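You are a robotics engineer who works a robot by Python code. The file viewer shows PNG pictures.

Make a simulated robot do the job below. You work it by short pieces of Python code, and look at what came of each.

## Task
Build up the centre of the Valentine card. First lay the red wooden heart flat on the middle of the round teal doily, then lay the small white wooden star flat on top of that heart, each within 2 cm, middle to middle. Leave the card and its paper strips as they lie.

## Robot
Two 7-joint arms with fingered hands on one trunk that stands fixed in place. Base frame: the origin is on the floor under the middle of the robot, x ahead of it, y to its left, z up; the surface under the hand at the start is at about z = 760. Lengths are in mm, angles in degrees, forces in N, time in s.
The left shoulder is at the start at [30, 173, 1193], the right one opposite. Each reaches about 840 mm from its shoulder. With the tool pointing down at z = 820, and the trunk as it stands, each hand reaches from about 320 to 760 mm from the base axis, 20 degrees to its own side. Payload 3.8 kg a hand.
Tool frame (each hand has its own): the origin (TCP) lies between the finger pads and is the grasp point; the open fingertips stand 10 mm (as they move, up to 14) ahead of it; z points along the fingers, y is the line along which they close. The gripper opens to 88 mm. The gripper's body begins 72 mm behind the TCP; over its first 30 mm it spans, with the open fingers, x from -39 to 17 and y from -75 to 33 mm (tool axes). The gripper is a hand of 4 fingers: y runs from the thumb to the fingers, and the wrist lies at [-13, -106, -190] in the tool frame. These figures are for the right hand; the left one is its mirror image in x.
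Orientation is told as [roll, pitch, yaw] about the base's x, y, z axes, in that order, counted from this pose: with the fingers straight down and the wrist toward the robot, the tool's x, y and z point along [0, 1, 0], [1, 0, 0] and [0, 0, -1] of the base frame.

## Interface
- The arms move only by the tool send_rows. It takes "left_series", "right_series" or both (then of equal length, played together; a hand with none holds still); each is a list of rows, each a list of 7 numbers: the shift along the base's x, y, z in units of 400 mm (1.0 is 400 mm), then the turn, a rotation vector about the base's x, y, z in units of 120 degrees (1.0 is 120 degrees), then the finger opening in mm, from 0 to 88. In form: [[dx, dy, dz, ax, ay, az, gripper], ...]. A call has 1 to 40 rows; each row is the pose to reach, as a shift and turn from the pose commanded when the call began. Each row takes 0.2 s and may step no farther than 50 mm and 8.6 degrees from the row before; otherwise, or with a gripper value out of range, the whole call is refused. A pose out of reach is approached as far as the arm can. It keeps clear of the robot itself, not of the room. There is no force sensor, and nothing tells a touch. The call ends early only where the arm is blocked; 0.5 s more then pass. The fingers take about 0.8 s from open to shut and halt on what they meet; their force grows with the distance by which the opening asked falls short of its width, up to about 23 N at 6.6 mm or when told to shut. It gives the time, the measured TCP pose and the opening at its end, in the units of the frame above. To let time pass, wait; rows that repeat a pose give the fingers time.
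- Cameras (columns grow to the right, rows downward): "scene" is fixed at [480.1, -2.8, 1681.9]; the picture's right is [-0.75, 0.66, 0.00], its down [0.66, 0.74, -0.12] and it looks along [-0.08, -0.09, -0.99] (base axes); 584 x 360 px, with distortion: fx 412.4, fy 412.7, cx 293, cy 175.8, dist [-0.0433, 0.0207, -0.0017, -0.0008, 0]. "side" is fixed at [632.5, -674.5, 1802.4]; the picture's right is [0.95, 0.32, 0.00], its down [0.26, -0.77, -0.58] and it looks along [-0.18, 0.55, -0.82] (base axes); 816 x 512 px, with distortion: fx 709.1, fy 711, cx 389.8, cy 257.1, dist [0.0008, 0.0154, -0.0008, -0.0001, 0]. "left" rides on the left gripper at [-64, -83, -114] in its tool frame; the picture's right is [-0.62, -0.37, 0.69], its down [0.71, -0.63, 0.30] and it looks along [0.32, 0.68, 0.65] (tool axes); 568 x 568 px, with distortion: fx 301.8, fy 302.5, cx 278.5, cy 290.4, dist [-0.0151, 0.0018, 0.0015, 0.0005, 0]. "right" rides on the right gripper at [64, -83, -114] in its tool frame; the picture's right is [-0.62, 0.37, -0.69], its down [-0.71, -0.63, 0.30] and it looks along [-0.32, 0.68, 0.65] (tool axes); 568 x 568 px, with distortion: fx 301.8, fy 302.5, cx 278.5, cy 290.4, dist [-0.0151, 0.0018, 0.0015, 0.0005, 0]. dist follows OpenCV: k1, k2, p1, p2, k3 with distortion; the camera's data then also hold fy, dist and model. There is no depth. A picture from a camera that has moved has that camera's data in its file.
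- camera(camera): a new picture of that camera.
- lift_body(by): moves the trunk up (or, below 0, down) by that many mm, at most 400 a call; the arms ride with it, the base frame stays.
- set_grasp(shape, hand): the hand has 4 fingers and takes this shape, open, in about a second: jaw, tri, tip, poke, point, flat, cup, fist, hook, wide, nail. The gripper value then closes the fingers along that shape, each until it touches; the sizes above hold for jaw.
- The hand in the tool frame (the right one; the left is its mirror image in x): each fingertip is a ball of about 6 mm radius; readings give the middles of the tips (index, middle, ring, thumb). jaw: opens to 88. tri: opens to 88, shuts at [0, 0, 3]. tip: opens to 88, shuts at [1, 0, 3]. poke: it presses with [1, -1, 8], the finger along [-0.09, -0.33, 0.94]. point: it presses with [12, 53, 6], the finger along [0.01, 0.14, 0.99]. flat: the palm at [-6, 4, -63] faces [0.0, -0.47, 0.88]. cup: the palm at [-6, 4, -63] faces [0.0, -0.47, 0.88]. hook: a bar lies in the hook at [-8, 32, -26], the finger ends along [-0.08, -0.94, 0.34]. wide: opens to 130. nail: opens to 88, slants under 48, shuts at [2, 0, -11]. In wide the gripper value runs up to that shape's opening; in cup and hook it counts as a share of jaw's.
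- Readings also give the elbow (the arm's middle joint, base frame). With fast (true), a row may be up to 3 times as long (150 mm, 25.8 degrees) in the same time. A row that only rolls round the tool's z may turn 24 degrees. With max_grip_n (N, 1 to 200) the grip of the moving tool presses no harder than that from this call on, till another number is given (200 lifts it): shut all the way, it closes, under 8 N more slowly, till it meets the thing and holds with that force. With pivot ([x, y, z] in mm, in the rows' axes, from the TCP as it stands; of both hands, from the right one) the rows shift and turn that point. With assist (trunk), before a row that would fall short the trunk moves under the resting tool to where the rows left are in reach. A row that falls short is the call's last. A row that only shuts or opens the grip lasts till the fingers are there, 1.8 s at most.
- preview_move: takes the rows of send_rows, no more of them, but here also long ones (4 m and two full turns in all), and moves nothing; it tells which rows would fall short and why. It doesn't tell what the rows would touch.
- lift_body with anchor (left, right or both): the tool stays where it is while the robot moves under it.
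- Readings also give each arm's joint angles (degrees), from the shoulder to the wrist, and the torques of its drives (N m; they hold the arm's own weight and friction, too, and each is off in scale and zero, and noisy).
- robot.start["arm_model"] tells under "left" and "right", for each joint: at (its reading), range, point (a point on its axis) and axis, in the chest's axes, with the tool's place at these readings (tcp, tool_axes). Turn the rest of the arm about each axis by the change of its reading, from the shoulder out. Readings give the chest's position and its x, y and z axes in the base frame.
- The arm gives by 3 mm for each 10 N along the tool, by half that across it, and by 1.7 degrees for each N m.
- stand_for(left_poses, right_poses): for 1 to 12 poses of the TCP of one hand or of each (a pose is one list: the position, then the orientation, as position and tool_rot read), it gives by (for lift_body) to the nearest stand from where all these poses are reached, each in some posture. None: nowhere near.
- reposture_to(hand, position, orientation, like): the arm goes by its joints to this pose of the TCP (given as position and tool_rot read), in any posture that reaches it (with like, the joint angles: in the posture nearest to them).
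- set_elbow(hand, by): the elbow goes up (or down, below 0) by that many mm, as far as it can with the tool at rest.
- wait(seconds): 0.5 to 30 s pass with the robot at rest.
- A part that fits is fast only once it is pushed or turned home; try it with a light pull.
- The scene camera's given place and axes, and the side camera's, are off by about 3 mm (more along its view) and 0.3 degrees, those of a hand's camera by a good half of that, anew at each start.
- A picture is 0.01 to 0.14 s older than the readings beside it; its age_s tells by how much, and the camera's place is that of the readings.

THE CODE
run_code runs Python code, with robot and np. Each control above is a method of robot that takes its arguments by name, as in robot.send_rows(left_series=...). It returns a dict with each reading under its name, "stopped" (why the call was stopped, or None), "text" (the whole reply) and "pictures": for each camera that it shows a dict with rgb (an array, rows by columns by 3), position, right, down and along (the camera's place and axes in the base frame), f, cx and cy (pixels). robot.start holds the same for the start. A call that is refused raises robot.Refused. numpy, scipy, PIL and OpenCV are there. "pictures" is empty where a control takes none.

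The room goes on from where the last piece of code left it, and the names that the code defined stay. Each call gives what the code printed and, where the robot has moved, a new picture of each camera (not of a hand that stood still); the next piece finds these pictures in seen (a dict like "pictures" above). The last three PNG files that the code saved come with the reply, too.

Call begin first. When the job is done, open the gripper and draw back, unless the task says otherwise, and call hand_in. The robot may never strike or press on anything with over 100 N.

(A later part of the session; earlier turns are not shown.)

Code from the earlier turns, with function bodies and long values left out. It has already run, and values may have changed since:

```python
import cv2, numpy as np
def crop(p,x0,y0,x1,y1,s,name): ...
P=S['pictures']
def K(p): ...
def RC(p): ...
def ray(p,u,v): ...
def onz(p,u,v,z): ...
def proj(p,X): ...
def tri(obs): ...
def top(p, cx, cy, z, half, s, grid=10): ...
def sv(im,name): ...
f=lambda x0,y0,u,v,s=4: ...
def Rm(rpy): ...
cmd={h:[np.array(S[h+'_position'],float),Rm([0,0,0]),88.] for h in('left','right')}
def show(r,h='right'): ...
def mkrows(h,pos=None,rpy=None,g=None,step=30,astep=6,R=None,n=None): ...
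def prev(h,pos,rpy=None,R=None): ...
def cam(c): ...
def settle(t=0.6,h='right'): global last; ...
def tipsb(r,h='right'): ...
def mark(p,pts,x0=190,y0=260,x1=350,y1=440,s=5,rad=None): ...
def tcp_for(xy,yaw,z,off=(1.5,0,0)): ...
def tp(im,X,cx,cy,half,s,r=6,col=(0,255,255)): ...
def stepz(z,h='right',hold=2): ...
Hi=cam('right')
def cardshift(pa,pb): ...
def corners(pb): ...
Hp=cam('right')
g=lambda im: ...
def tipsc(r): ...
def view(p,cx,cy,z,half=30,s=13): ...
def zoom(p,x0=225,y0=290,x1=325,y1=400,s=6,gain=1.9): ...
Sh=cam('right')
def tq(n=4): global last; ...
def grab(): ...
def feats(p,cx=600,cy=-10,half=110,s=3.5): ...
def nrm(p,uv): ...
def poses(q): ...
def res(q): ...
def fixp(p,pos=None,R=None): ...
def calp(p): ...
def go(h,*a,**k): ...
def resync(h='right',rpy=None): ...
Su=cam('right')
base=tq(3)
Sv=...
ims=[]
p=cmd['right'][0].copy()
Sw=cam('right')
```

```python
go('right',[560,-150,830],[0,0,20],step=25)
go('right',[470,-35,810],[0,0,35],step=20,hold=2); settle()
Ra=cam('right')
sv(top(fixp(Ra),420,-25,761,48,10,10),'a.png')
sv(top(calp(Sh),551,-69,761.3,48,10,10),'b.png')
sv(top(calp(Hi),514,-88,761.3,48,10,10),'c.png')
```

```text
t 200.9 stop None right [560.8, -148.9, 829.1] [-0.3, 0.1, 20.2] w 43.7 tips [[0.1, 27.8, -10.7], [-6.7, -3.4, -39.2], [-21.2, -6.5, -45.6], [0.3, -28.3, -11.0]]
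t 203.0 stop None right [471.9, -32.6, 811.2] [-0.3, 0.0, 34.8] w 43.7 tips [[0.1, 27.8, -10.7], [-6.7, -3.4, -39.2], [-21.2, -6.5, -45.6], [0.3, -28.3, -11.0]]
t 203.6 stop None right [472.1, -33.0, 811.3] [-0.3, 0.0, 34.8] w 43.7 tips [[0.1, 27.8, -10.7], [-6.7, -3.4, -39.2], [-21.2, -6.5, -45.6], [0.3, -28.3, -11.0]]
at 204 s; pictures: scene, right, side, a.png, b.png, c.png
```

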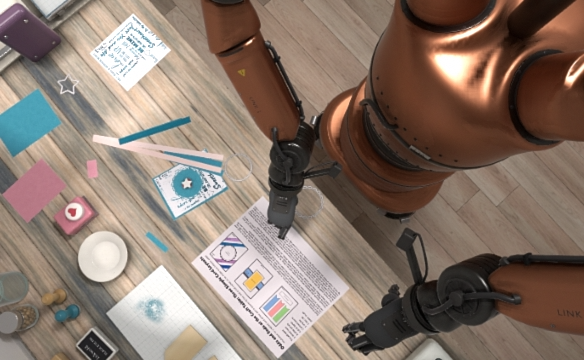

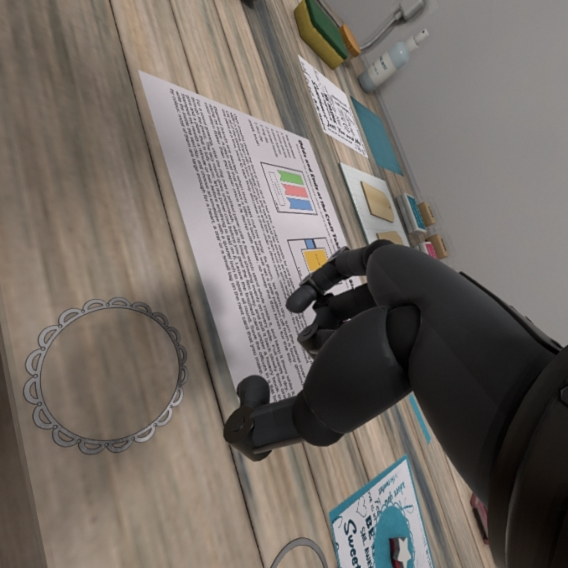

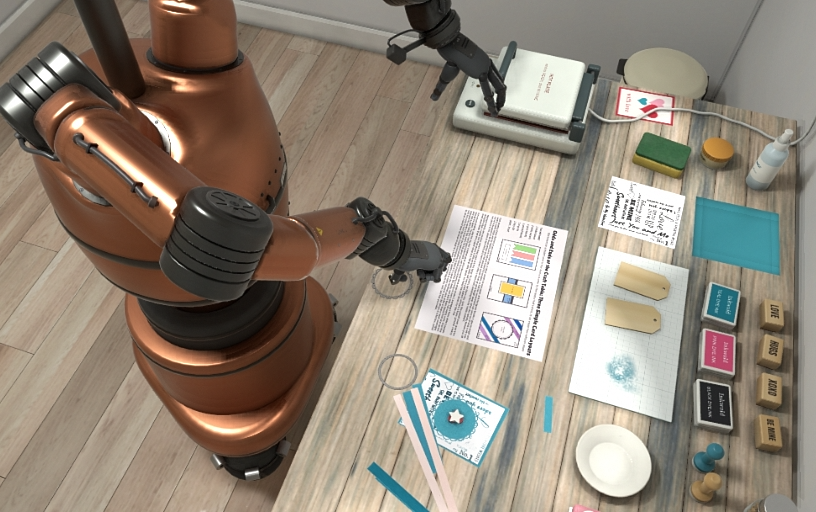

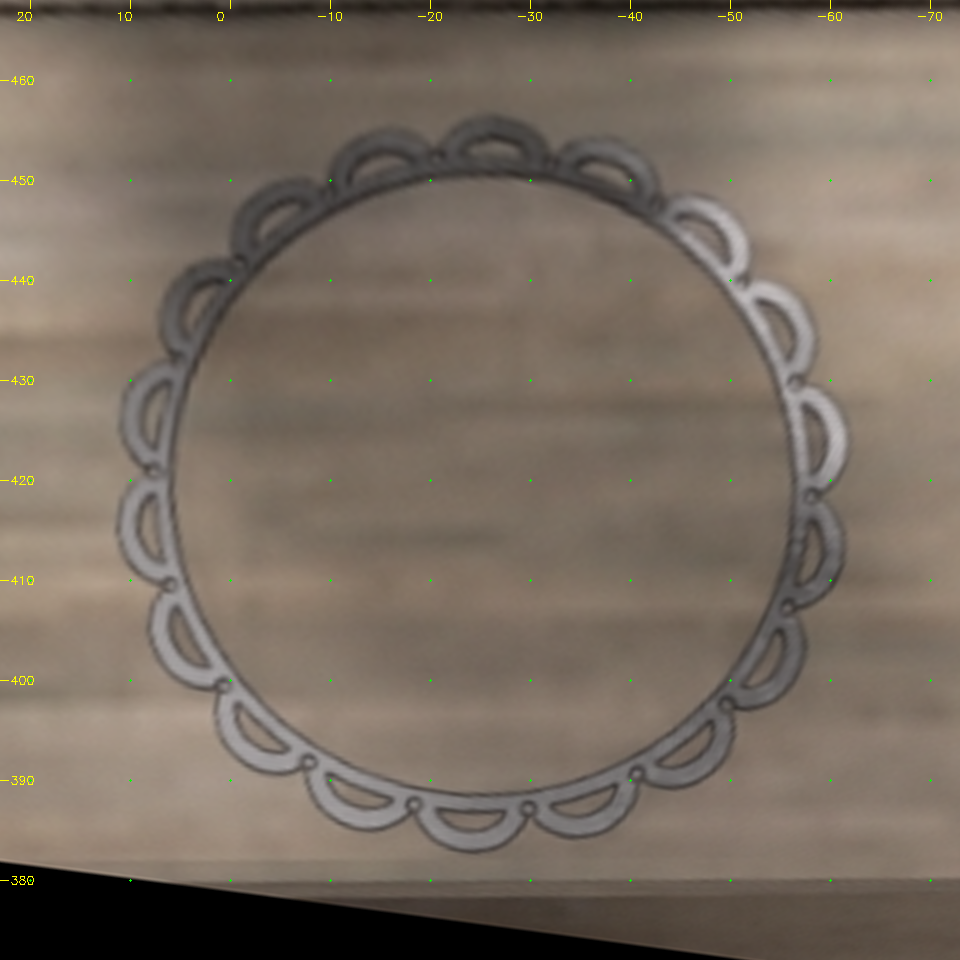

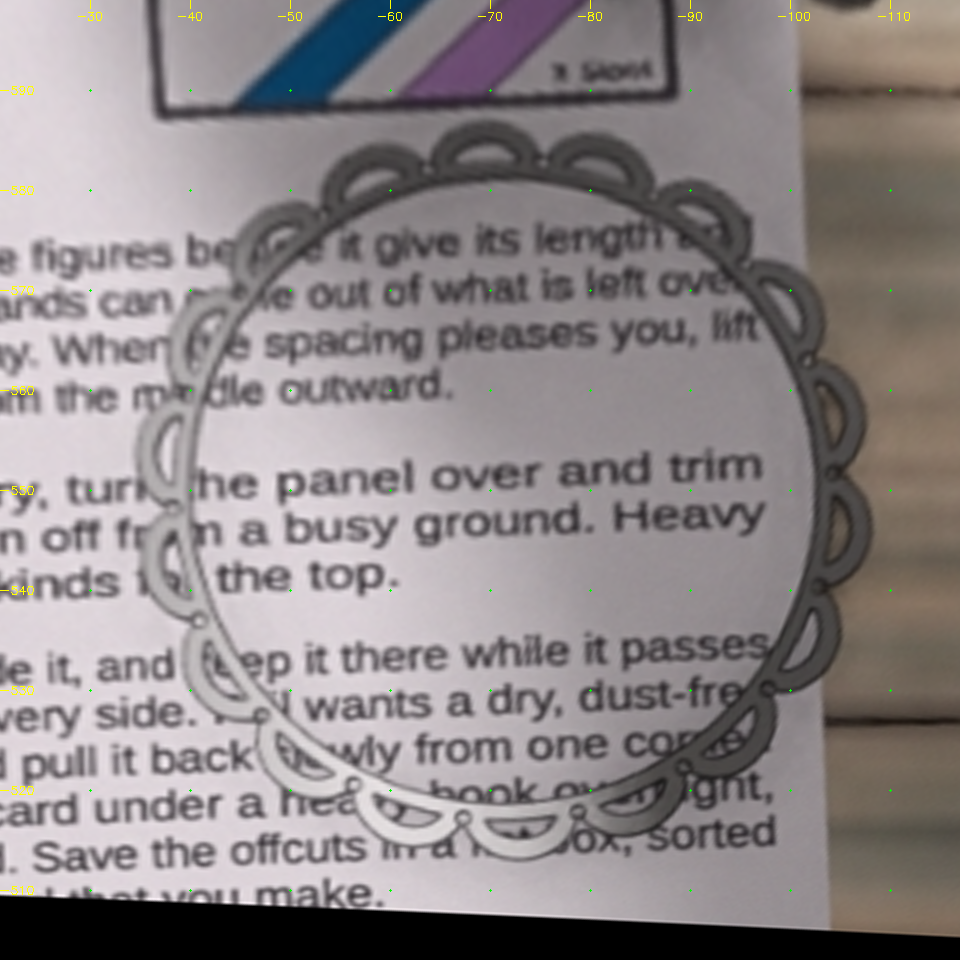

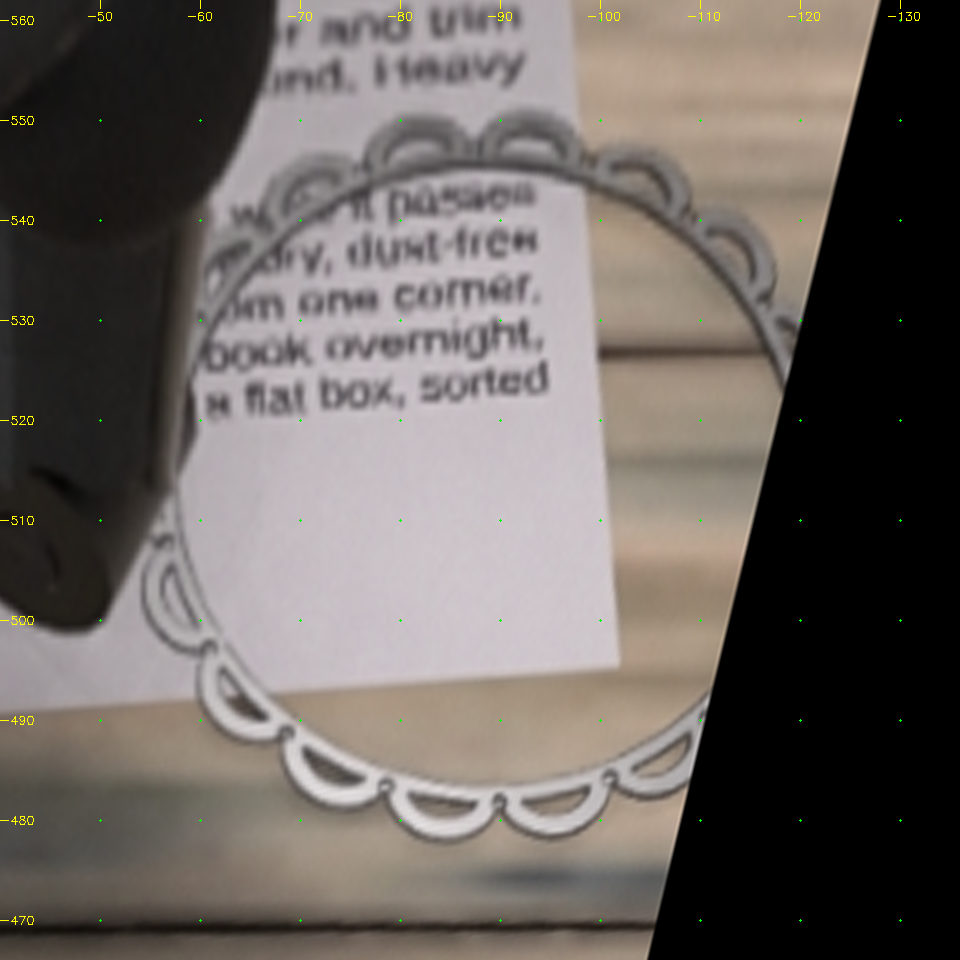

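```python
go('right',[600,10,850],[0,0,20],step=25,hold=1)
r=robot.set_grasp(shape='poke',hand='right'); last=r; print(r['text']); cmd['right'][2]=float(r['right_gripper_width'])
Pa=cam('right')
def sheet_corners(p,name=None):
    s=3; cx,cy,half=600,45,190
    im=top(p,cx,cy,760.5,half,s,20)
    if name: sv(im,name)
    return im
sv(np.hstack([top(P['scene'],590,20,760.5,220,2,20),top(cam('scene'),590,20,760.5,220,2,20)]),'a.png')
```

```text
t 205.5 stop None right [600.0, 10.8, 849.1] [-0.2, 0.2, 20.0] w 43.7 tips [[0.1, 27.8, -10.7], [-6.7, -3.4, -39.2], [-21.2, -6.5, -45.6], [0.3, -28.3, -11.0]]
t: 207.1
left_position: [475.2, 176.4, 1015.8]
left_tool_rot: [0.0, 0.0, -0.1]
left_gripper_width: 87.7
left_shape: jaw
left_fingertips: [[-5.1, 49.1, 1.2], [8.8, 49.8, 3.2], [23.0, 50.4, -0.2], [-0.2, -50.4, 0.3]]
left_joint angles: [6.4, 27.3, 5.5, 127.3, -128.5, 21.7, 115.3]
left_joint torques: [-2.78, -11.01, 2.38, -3.06, -0.09, 0.21, 0.11]
left_elbow: [210.8, 279.6, 1443.2]
right_position: [599.9, 10.9, 849.1]
right_tool_rot: [-0.2, 0.2, 20.0]
right_gripper_width: 0.0
right_shape: poke
right_fingertips: [[0.8, 4.0, 3.6], [-7.9, -2.0, -36.6], [-21.2, -5.9, -40.8], [8.6, -0.3, -30.9]]
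right_joint angles: [5.7, 75.7, 22.2, 81.0, -119.2, 25.7, 80.9]
right_joint torques: [-5.81, -16.59, 5.0, -2.64, -0.1, -0.1, -0.07]
right_elbow: [350.2, -210.0, 1234.5]
trunk travel left (down, up): [-200.0, 390.0]
chest position: [0.2, 0.4, 1192.6]
chest axes: [[1.0, 0.0, -0.0003], [0.0, 1.0, 0.0], [0.0003, 0.0, 1.0]]
at 207 s; pictures: scene, right, side, a.png
```

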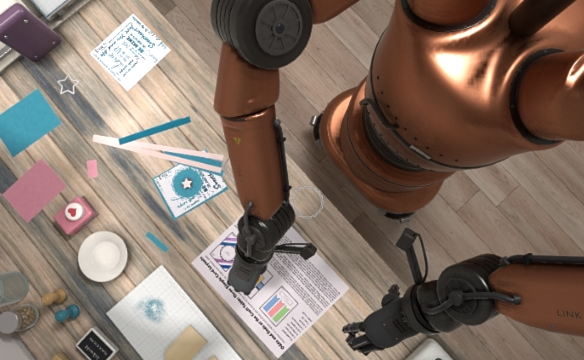

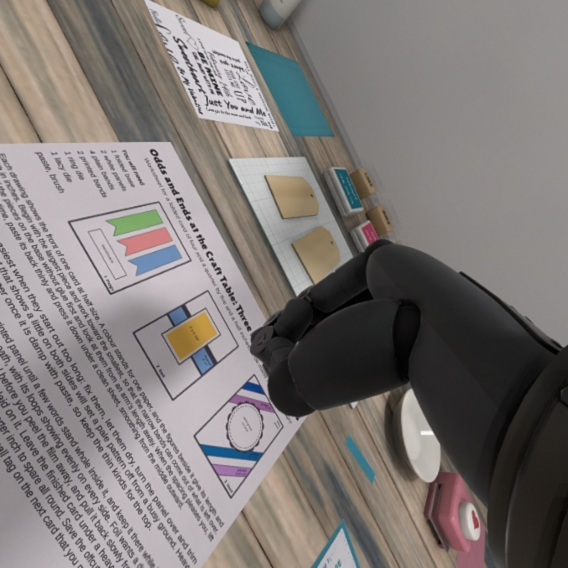

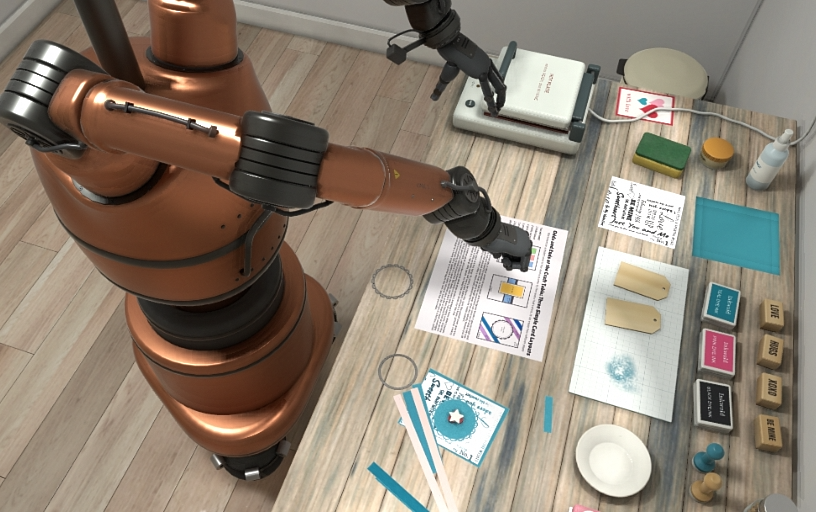

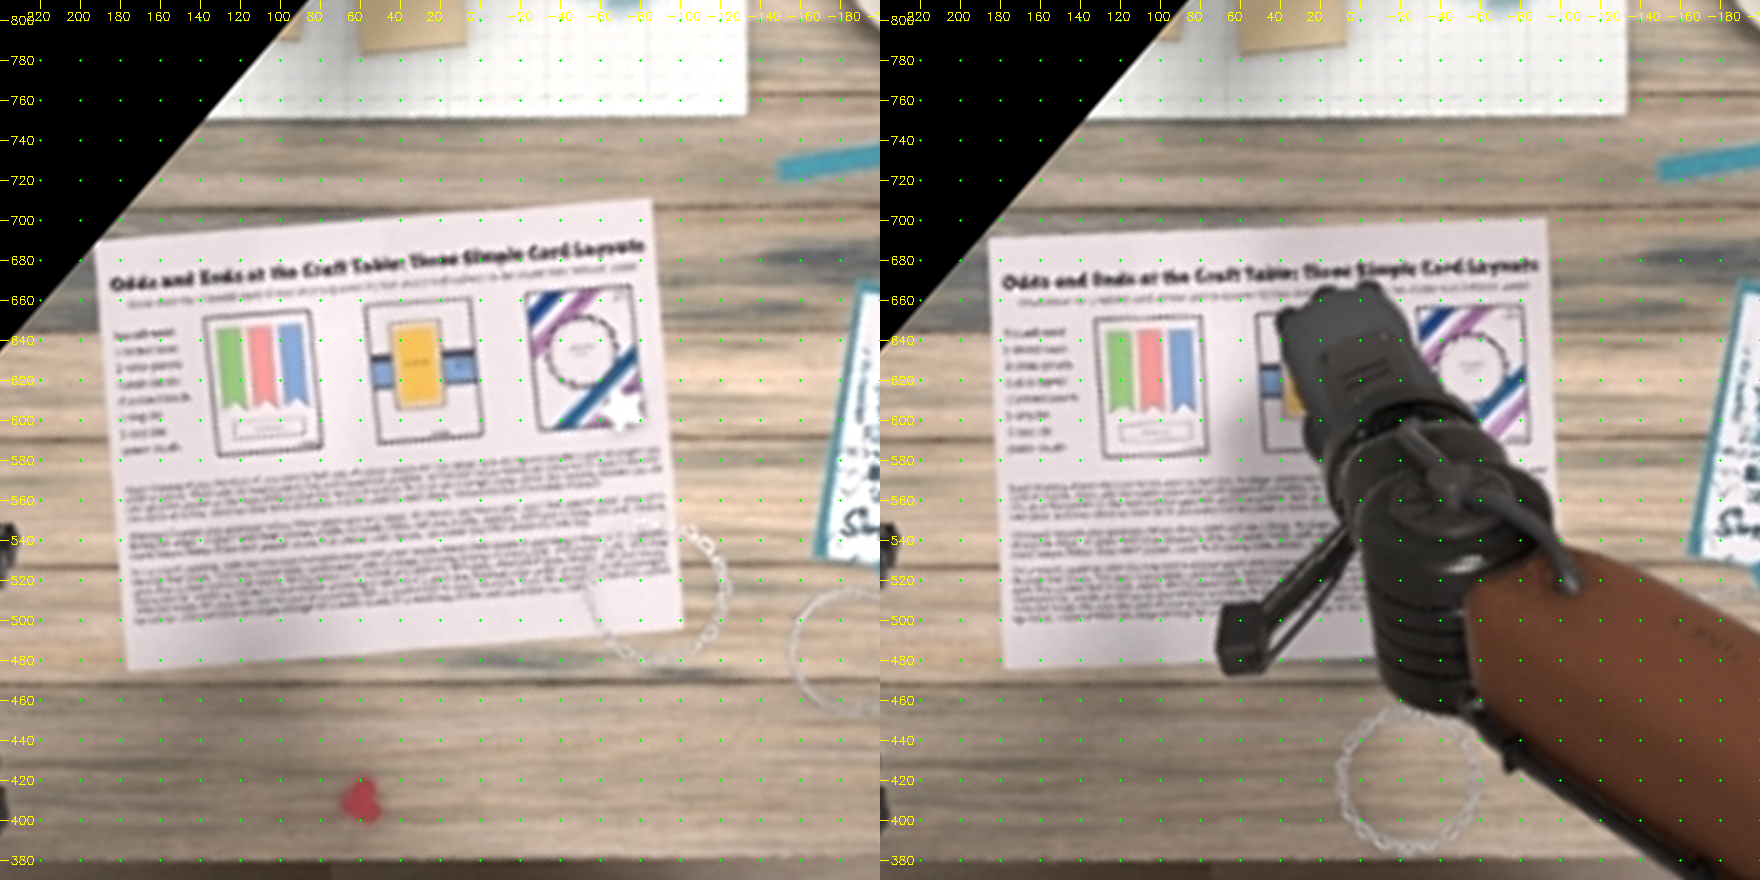

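```python
go('right',[636,24,800],[0,0,20],step=20,hold=1)
stepz(778); base=tq(2); print(np.round(base,2))
def touch(z0,z1,dz,base,th=0.5):
    z=z0
    while z>=z1:
        r=stepz(round(z,2),hold=1); d=(np.array(r['right_joint torques'])+tq(1))/2-base; print('   ',np.round(d,2))
        if d[1]>th: return z
        z-=dz
    return None
zc=touch(773,766,0.8,base,0.55); print(zc)
```

```text
t 208.5 stop None right [637.3, 24.2, 798.6] [0.1, -0.1, 20.0] w 0.0 tips [[1.6, 0.4, 1.2], [-8.6, -3.2, -39.2], [-21.2, -6.1, -46.6], [6.3, -3.1, -34.4]]
cmd 778 pos [637.8, 23.2, 778.9] [0.0, -0.1, 20.0] w 0.0 tips [2.1, -0.4, 3.6] [6.3, -3.1, -34.4] tq [-5.86, -17.15, 3.92, -3.1, -0.12, -0.29, 0.02]
[ -5.96 -17.21   3.84  -3.22  -0.06  -0.29  -0.03]
cmd 773 pos [635.6, 23.4, 772.8] [0.1, -0.1, 20.0] w 0.0 tips [2.2, -1.4, 2.8] [6.3, -3.1, -34.4] tq [-5.83, -17.69, 3.99, -3.07, -0.12, -0.27, 0.02]
    [ 0.08 -0.3   0.1   0.1  -0.04  0.01  0.02]
cmd 772.2 pos [637.0, 23.1, 771.3] [0.0, -0.2, 20.0] w 0.0 tips [2.2, -1.4, 2.8] [6.3, -3.1, -34.4] tq [-6.03, -16.97, 3.82, -3.36, 0.0, -0.36, -0.04]
    [ 0.03  0.09  0.   -0.06  0.02 -0.04  0.  ]
cmd 771.4 pos [635.1, 24.6, 770.8] [0.1, -0.1, 20.0] w 0.0 tips [2.2, -1.4, 2.8] [6.3, -3.1, -34.4] tq [-5.98, -17.29, 4.11, -3.04, -0.14, -0.2, -0.01]
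    [ 0.12 -0.01  0.12  0.07 -0.04  0.04 -0.  ]
cmd 770.6 pos [635.5, 24.6, 770.5] [0.0, -0.2, 20.0] w 0.0 tips [2.2, -1.4, 2.8] [6.3, -3.1, -34.4] tq [-5.85, -16.9, 3.69, -3.04, -0.05, -0.29, -0.03]
    [ 0.05  0.14 -0.07  0.12  0.02 -0.    0.  ]
cmd 769.8 pos [636.7, 24.9, 769.3] [0.0, -0.2, 20.0] w 0.0 tips [2.2, -1.4, 2.8] [6.3, -3.1, -34.4] tq [-5.93, -16.9, 3.76, -3.35, -0.01, -0.36, -0.08]
    [ 0.12  0.19 -0.09 -0.08  0.02 -0.04 -0.02]
cmd 769.0 pos [635.6, 23.6, 768.4] [0.1, -0.1, 20.0] w 0.0 tips [2.2, -1.4, 2.8] [6.3, -3.1, -34.4] tq [-5.97, -16.85, 3.86, -3.29, -0.03, -0.34, -0.05]
    [ 0.09  0.31  0.04 -0.07  0.01 -0.03 -0.01]
cmd 768.2 pos [635.9, 23.7, 768.2] [0.1, -0.1, 20.0] w 0.0 tips [2.2, -1.4, 2.8] [6.3, -3.1, -34.4] tq [-5.76, -16.65, 3.72, -3.08, -0.01, -0.29, -0.07]
    [ 0.29  0.47 -0.18  0.22  0.01  0.07 -0.01]
cmd 767.4 pos [635.6, 23.7, 768.6] [0.0, -0.3, 20.3] w 0.0 tips [2.8, -0.6, 2.4] [6.3, -3.1, -34.4] tq [-4.63, -14.99, 2.52, -2.39, -0.04, 0.08, -0.08]
    [ 1.42  2.24 -1.3   0.7   0.02  0.38 -0.05]
767.4000000000003
at 219 s; pictures: scene, right, side
```

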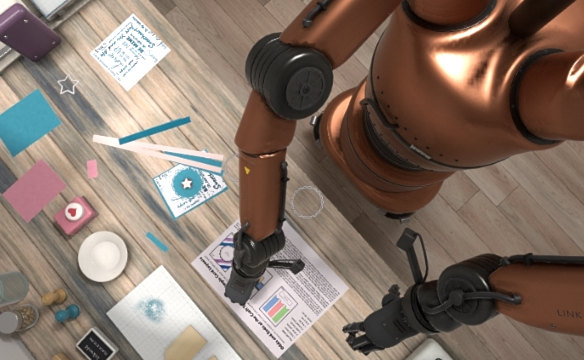

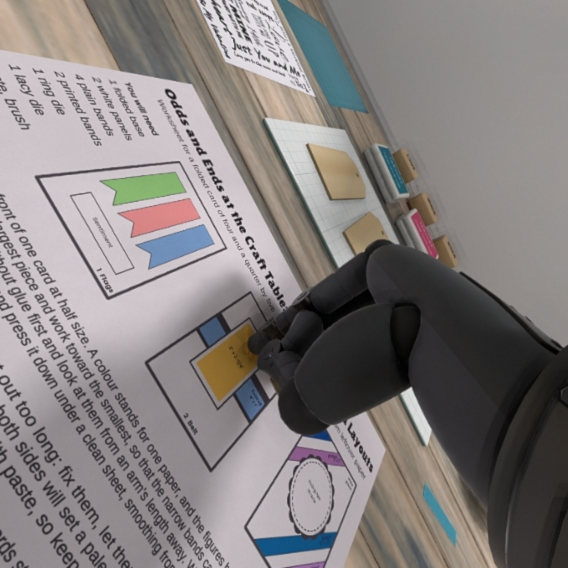

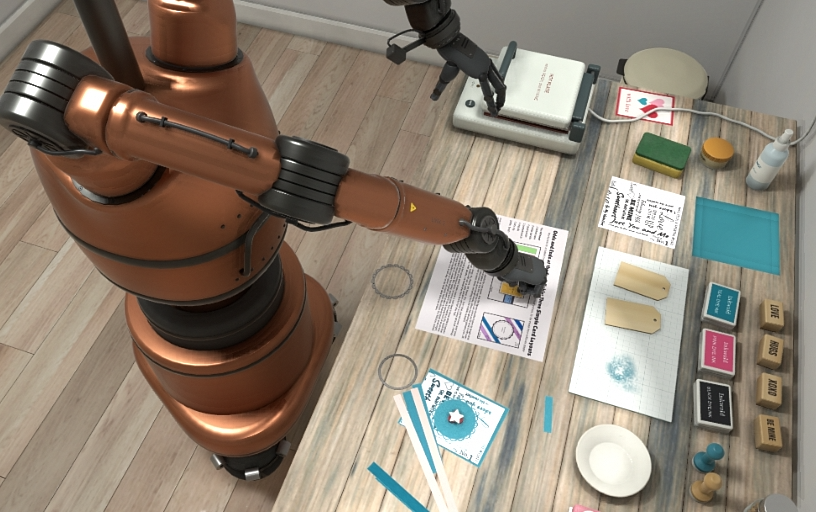

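```python
stepz(767.7,hold=0)
p=cmd['right'][0].copy()
go('right',p+[16,1.2,0],[0,0,21.5],step=2.5,hold=2); print(last['right_joint torques'])
sv(np.hstack([top(P['side'],590,20,760.5,220,2,20),top(cam('side'),590,20,760.5,220,2,20)]),'a.png')
```

```text
cmd 767.7 pos [635.6, 23.7, 768.6] [0.0, -0.3, 20.3] w 0.0 tips [2.8, -0.6, 2.4] [6.3, -3.1, -34.4] tq [-4.37, -15.06, 2.59, -2.59, -0.05, 0.13, -0.09]
t 221.7 stop None right [651.8, 25.2, 770.6] [0.1, 0.2, 21.8] w 0.0 tips [[1.8, 1.6, 2.4], [-8.6, -3.2, -39.2], [-21.2, -6.1, -46.6], [6.3, -3.1, -34.4]]
[-4.92, -14.72, 2.73, -2.96, -0.09, -0.15, -0.09]
at 222 s; pictures: scene, right, side, a.png
```

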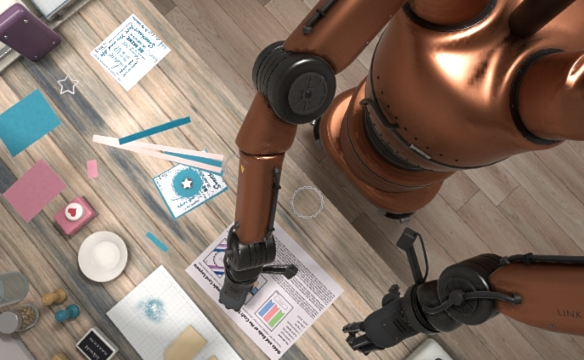

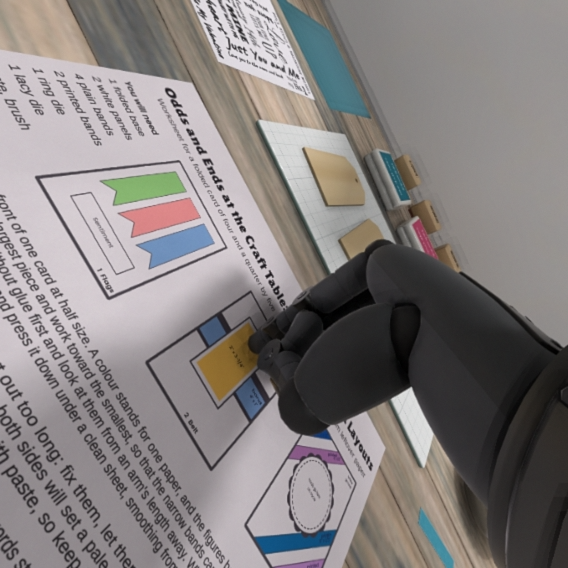

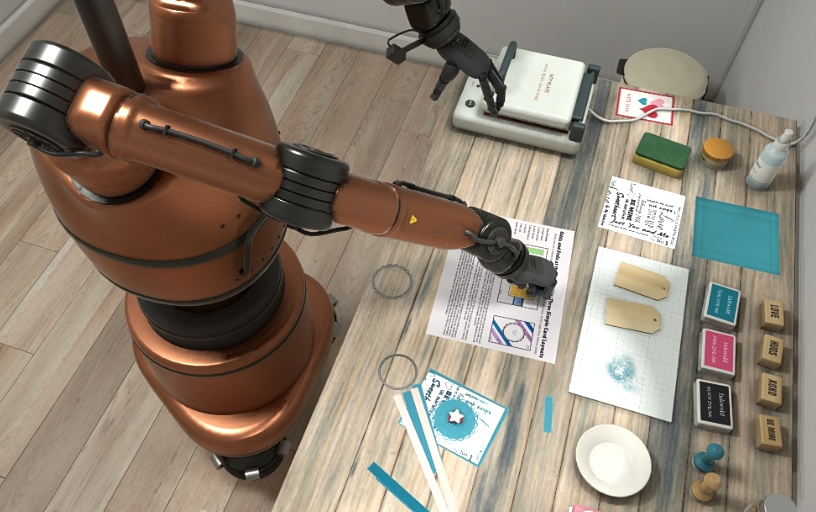

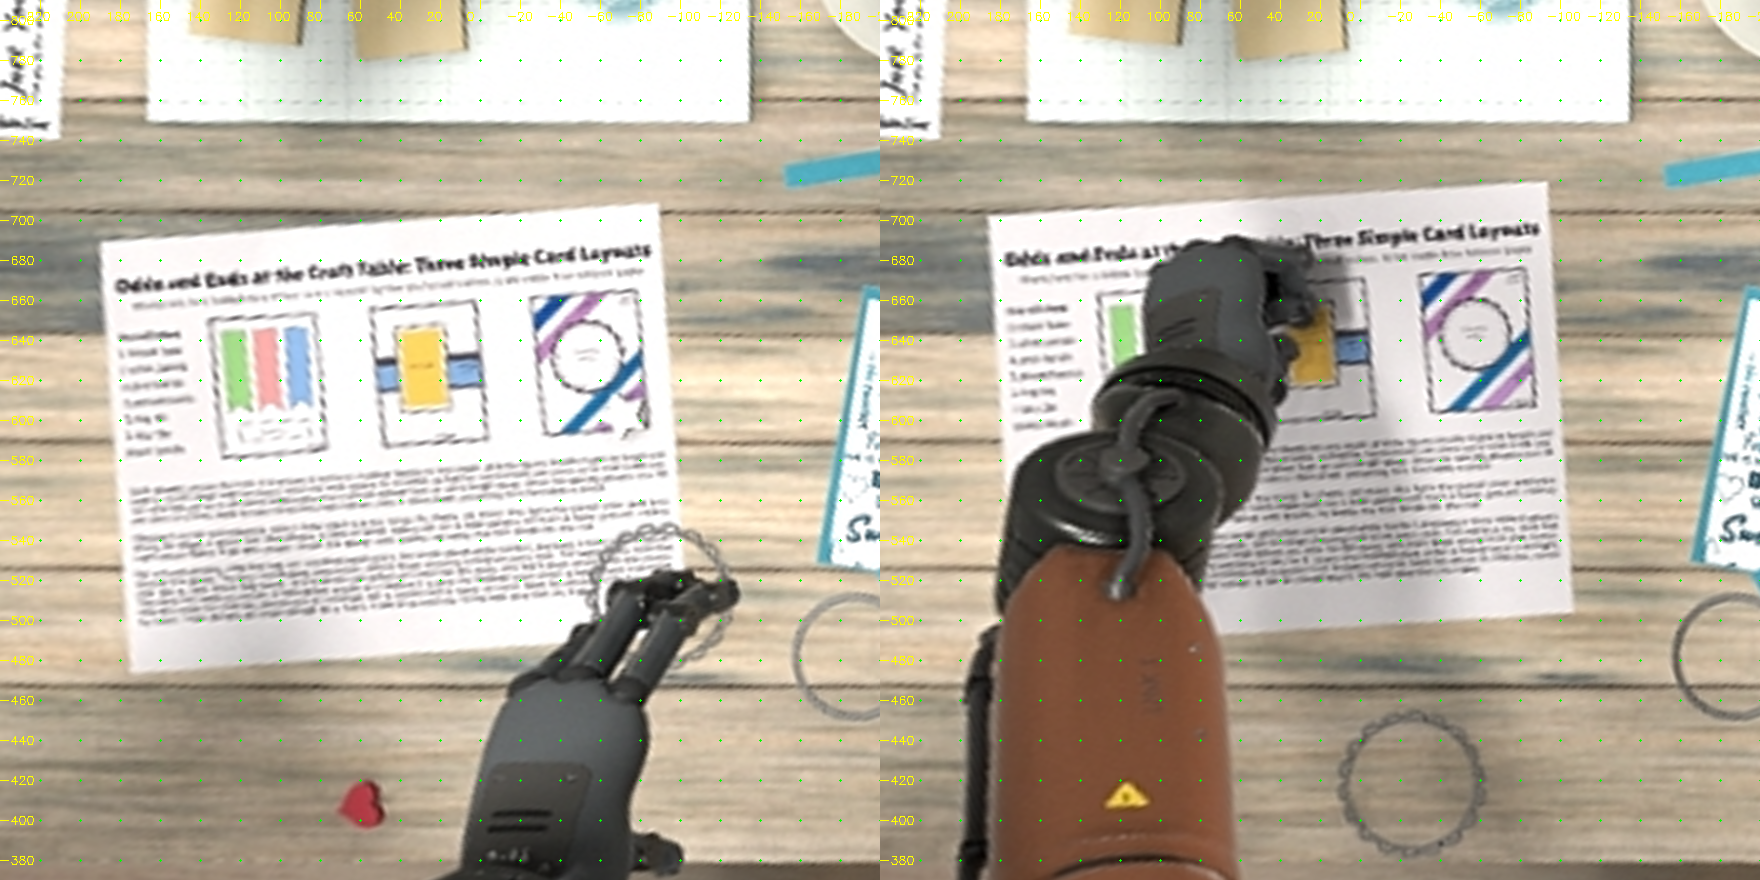

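```python
p=cmd['right'][0].copy()
go('right',p+[15,3,0],[0,0,23],step=2.5,hold=2); print(last['right_joint torques'])
p=cmd['right'][0].copy()
go('right',p+[0,0,4],step=1.5,hold=0)
go('right',p+[0,0,45],step=15,hold=0)
go('right',[470,-45,815],[0,0,30],step=25,hold=2); settle()
Rb=cam('right')
sv(np.hstack([top(P['side'],590,20,760.5,220,2,20),top(cam('side'),590,20,760.5,220,2,20)]),'a.png')
sv(top(fixp(Rb),460,-60,761,90,5,10),'b.png')
```

```text
t 223.6 stop None right [667.3, 27.7, 767.9] [0.2, 0.0, 23.1] w 0.0 tips [[2.6, 0.2, 2.4], [-8.6, -3.2, -39.2], [-21.2, -6.1, -46.6], [6.3, -3.1, -34.4]]
[-4.35, -14.87, 2.4, -2.45, -0.03, -0.11, -0.09]
t 224.8 stop None right [667.7, 29.2, 771.4] [0.2, 0.1, 23.1] w 0.0 tips [[1.2, 1.3, 3.6], [-8.6, -3.2, -39.2], [-21.2, -6.1, -46.6], [6.3, -3.1, -34.4]]
t 225.8 stop None right [669.7, 27.6, 814.2] [0.1, 0.0, 23.1] w 0.0 tips [[2.2, -0.4, 3.1], [-8.6, -3.2, -39.2], [-21.2, -6.1, -46.6], [6.3, -3.1, -34.4]]
t 228.1 stop None right [470.4, -43.9, 815.0] [0.2, 0.0, 30.0] w 0.0 tips [[1.0, 0.3, 1.6], [-8.6, -3.2, -39.2], [-21.2, -6.1, -46.6], [6.3, -3.1, -34.4]]
t 228.7 stop None right [471.0, -44.4, 815.4] [0.2, 0.0, 30.0] w 0.0 tips [[1.0, 0.3, 1.6], [-8.6, -3.2, -39.2], [-21.2, -6.1, -46.6], [6.3, -3.1, -34.4]]
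at 229 s; pictures: scene, right, side, a.png, b.png
```

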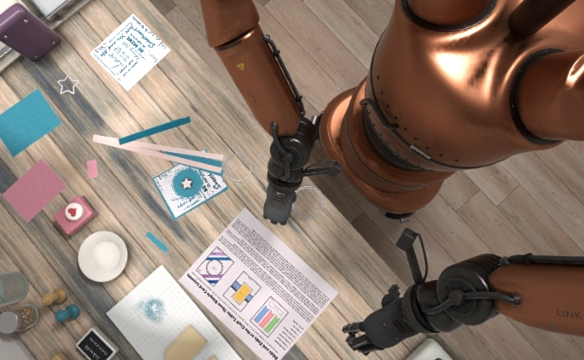

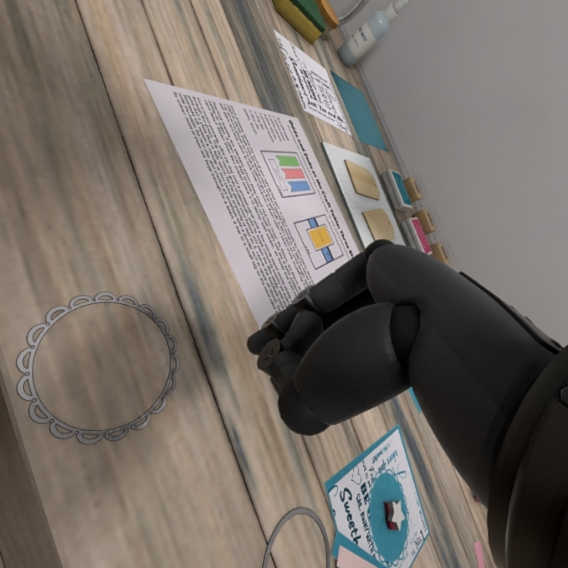

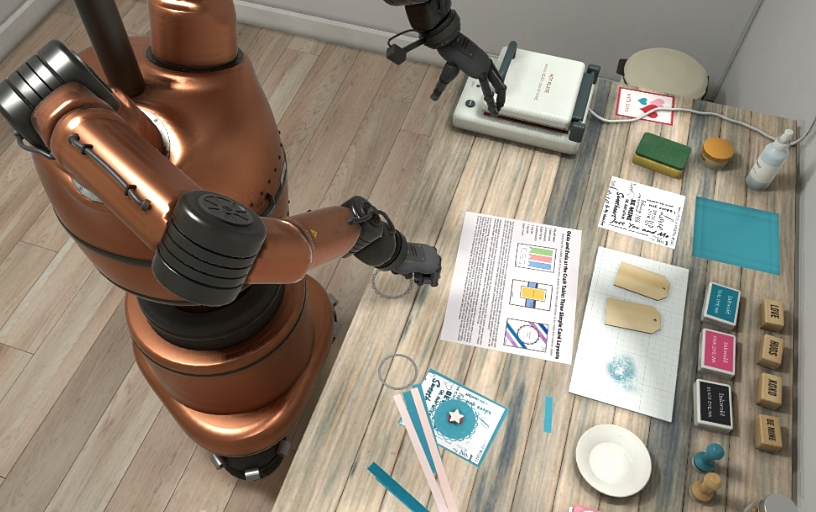

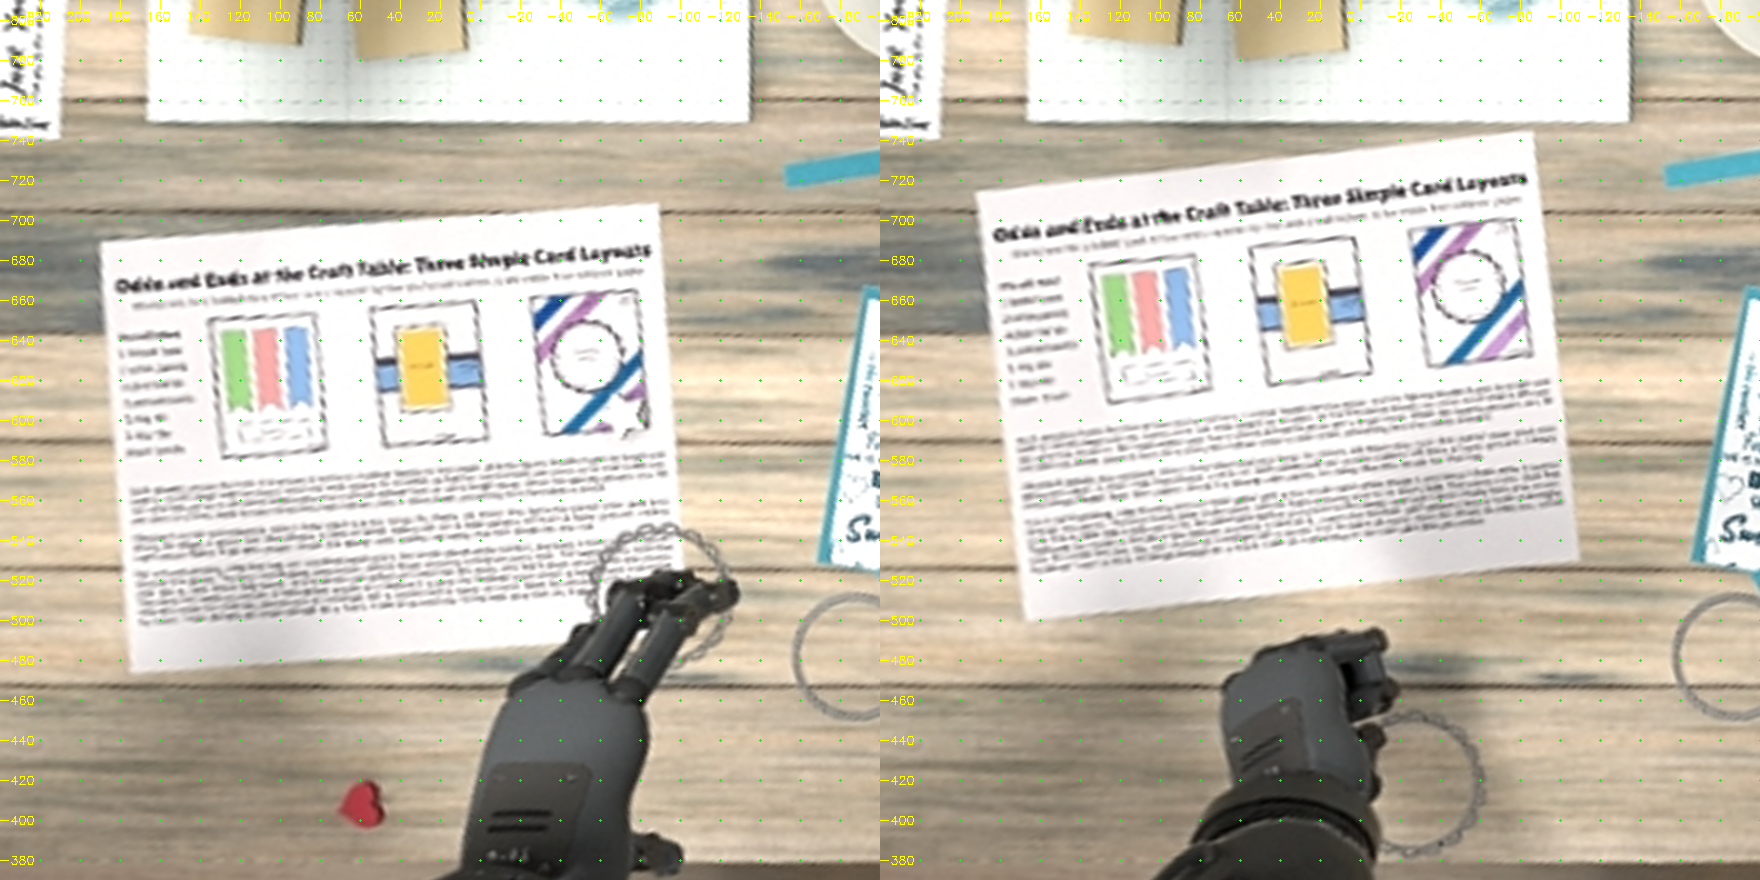

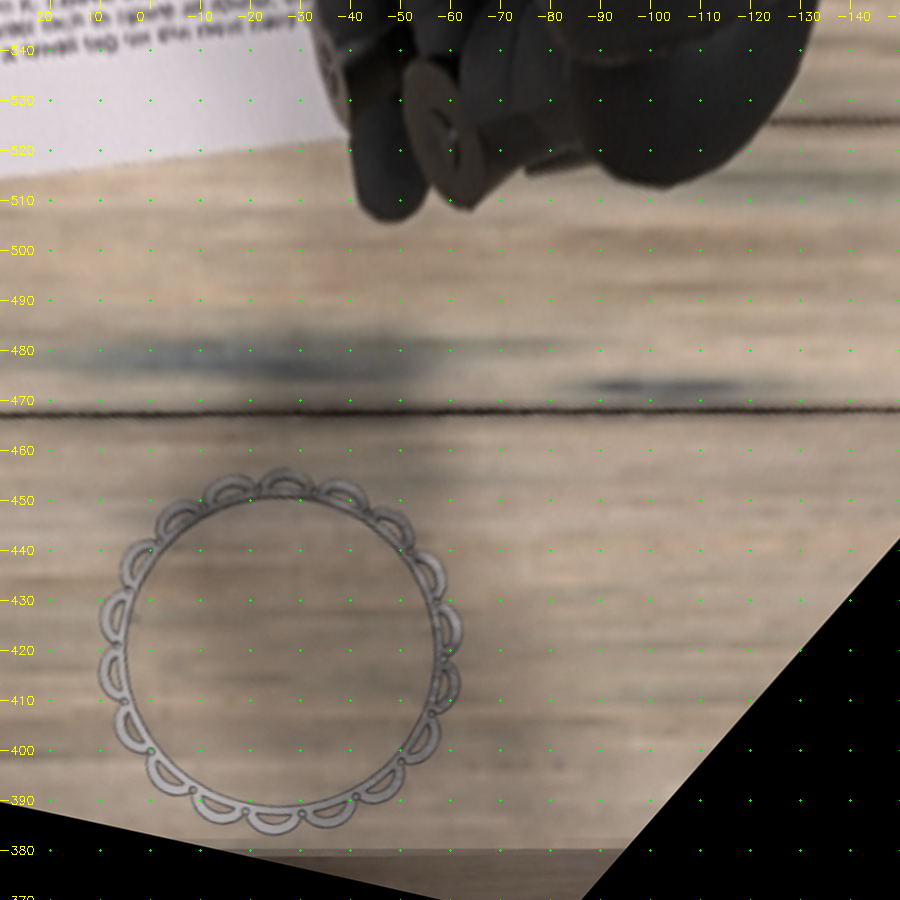

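```python
go('right',tcp_for((444.5,-48.6),30,785,off=(1.6,0,0)),[0,0,30],step=12,hold=2)
stepz(774); base=tq(2); print(np.round(base,2))
Rc=cam('right'); T=tipsc(last)
im=g(top(fixp(Rc),435,-40,761.3,30,13,5)); tp(im,T[0],435,-40,30,13); sv(im,'a.png')
```

```text
t 229.9 stop None right [445.3, -48.9, 784.8] [0.2, 0.0, 30.0] w 0.0 tips [[1.0, 0.3, 1.6], [-8.6, -3.2, -39.2], [-21.2, -6.1, -46.6], [6.3, -3.1, -34.4]]
cmd 774 pos [445.5, -50.8, 774.1] [0.2, 0.0, 30.0] w 0.0 tips [1.0, 0.3, 1.6] [6.3, -3.1, -34.4] tq [-4.3, -12.34, 5.58, 0.28, -0.23, -0.01, -0.03]
[ -4.54 -12.73   5.6    0.15  -0.22  -0.06  -0.02]
at 232 s; pictures: scene, right, side, a.png
```

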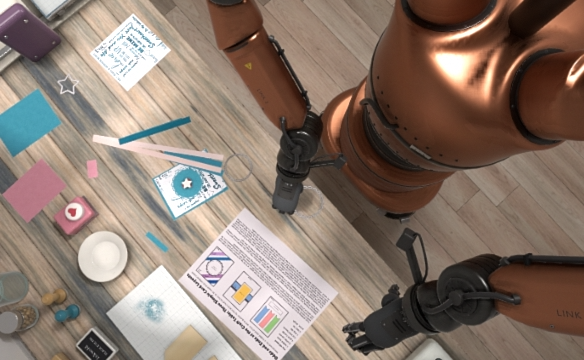

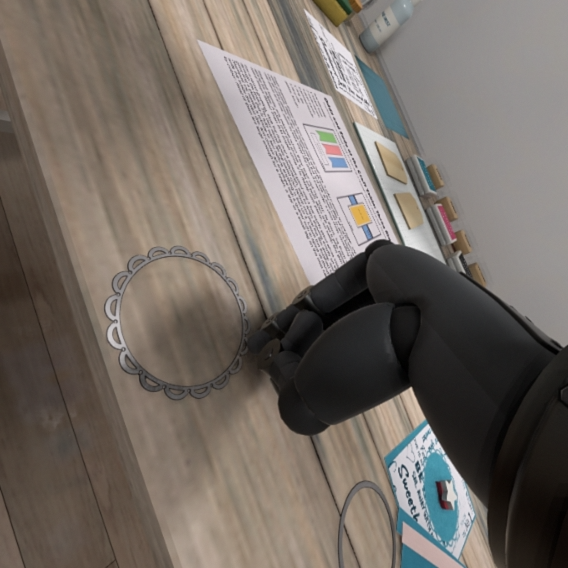

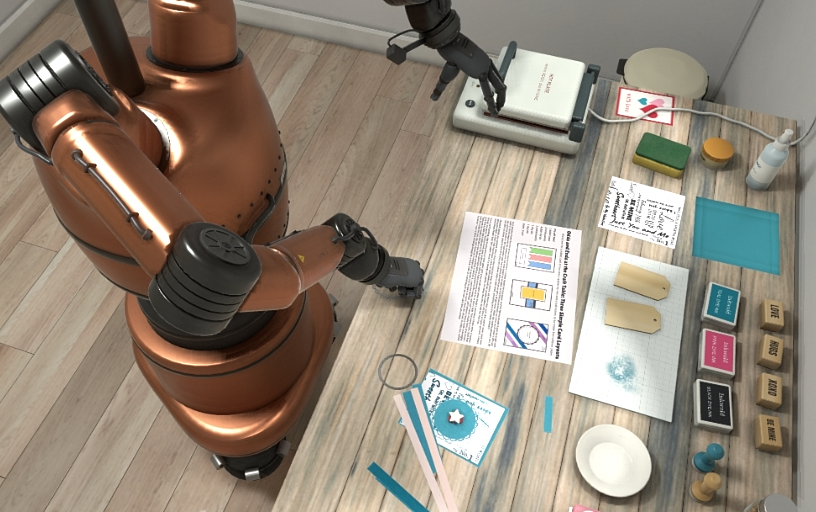

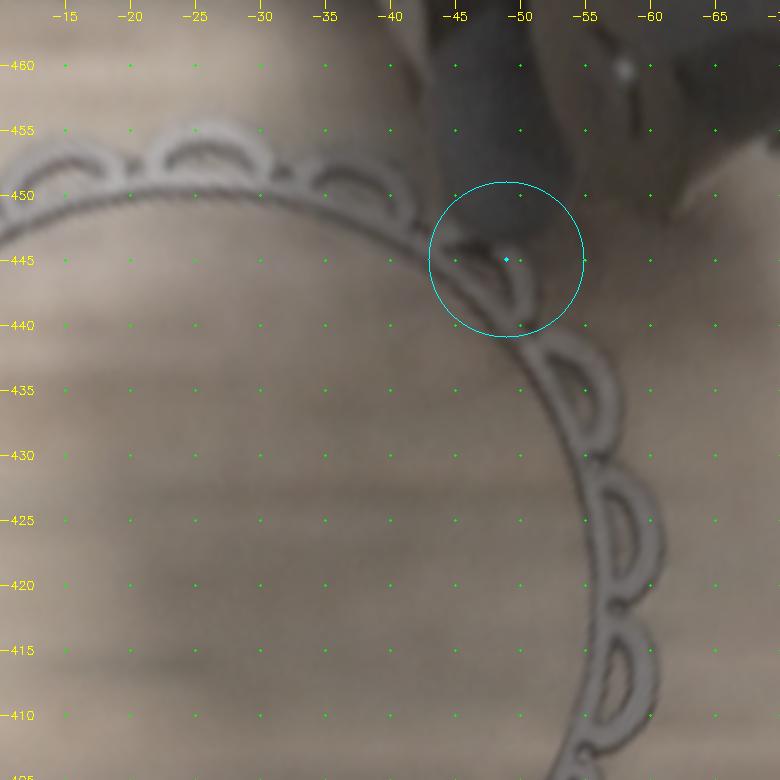

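```python
go('right',cmd['right'][0]+[-1.6,1.5,-2],hold=1)
zc=touch(770.6,765.5,0.6,base,0.55); print(zc)
Rd=cam('right')
sv(zoom(Rd,200,290,300,400,7),'a.png')
```

```text
t 232.4 stop None right [444.7, -47.4, 773.2] [0.2, 0.0, 30.0] w 0.0 tips [[1.0, 0.3, 1.6], [-8.6, -3.2, -39.2], [-21.2, -6.1, -46.6], [6.3, -3.1, -34.4]]
cmd 770.6 pos [444.2, -48.1, 772.0] [0.2, 0.0, 30.0] w 0.0 tips [1.0, 0.3, 1.6] [6.3, -3.1, -34.4] tq [-4.5, -12.17, 5.43, 0.09, -0.24, -0.14, -0.04]
    [ 0.03  0.28 -0.08 -0.01 -0.02 -0.03 -0.01]
cmd 770.0 pos [444.4, -48.1, 771.5] [0.2, 0.0, 30.0] w 0.0 tips [1.0, 0.3, 1.6] [6.3, -3.1, -34.4] tq [-4.42, -12.3, 5.67, 0.12, -0.25, -0.05, -0.02]
    [ 0.1   0.25  0.01 -0.04 -0.02 -0.    0.  ]
cmd 769.4 pos [443.2, -49.0, 770.4] [0.2, 0.0, 30.0] w 0.0 tips [1.0, 0.3, 1.6] [6.3, -3.1, -34.4] tq [-4.07, -12.52, 5.25, 0.23, -0.18, -0.02, -0.03]
    [ 0.29  0.41 -0.21  0.04  0.01  0.02 -0.02]
cmd 768.8 pos [443.2, -49.1, 770.2] [0.2, 0.0, 30.0] w 0.0 tips [1.6, -0.4, 1.8] [6.3, -3.1, -34.4] tq [-4.34, -12.79, 5.42, 0.38, -0.23, -0.08, -0.04]
    [ 0.21  0.15 -0.29  0.1   0.   -0.02 -0.02]
cmd 768.2 pos [443.4, -48.9, 770.1] [0.2, -0.1, 30.0] w 0.0 tips [1.6, -0.4, 1.8] [6.3, -3.1, -34.4] tq [-4.08, -11.81, 4.77, 0.14, -0.07, -0.07, -0.05]
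    [ 0.39  1.28 -0.86  0.02  0.14 -0.01 -0.03]
768.1999999999999
at 238 s; pictures: scene, right, side, a.png
```

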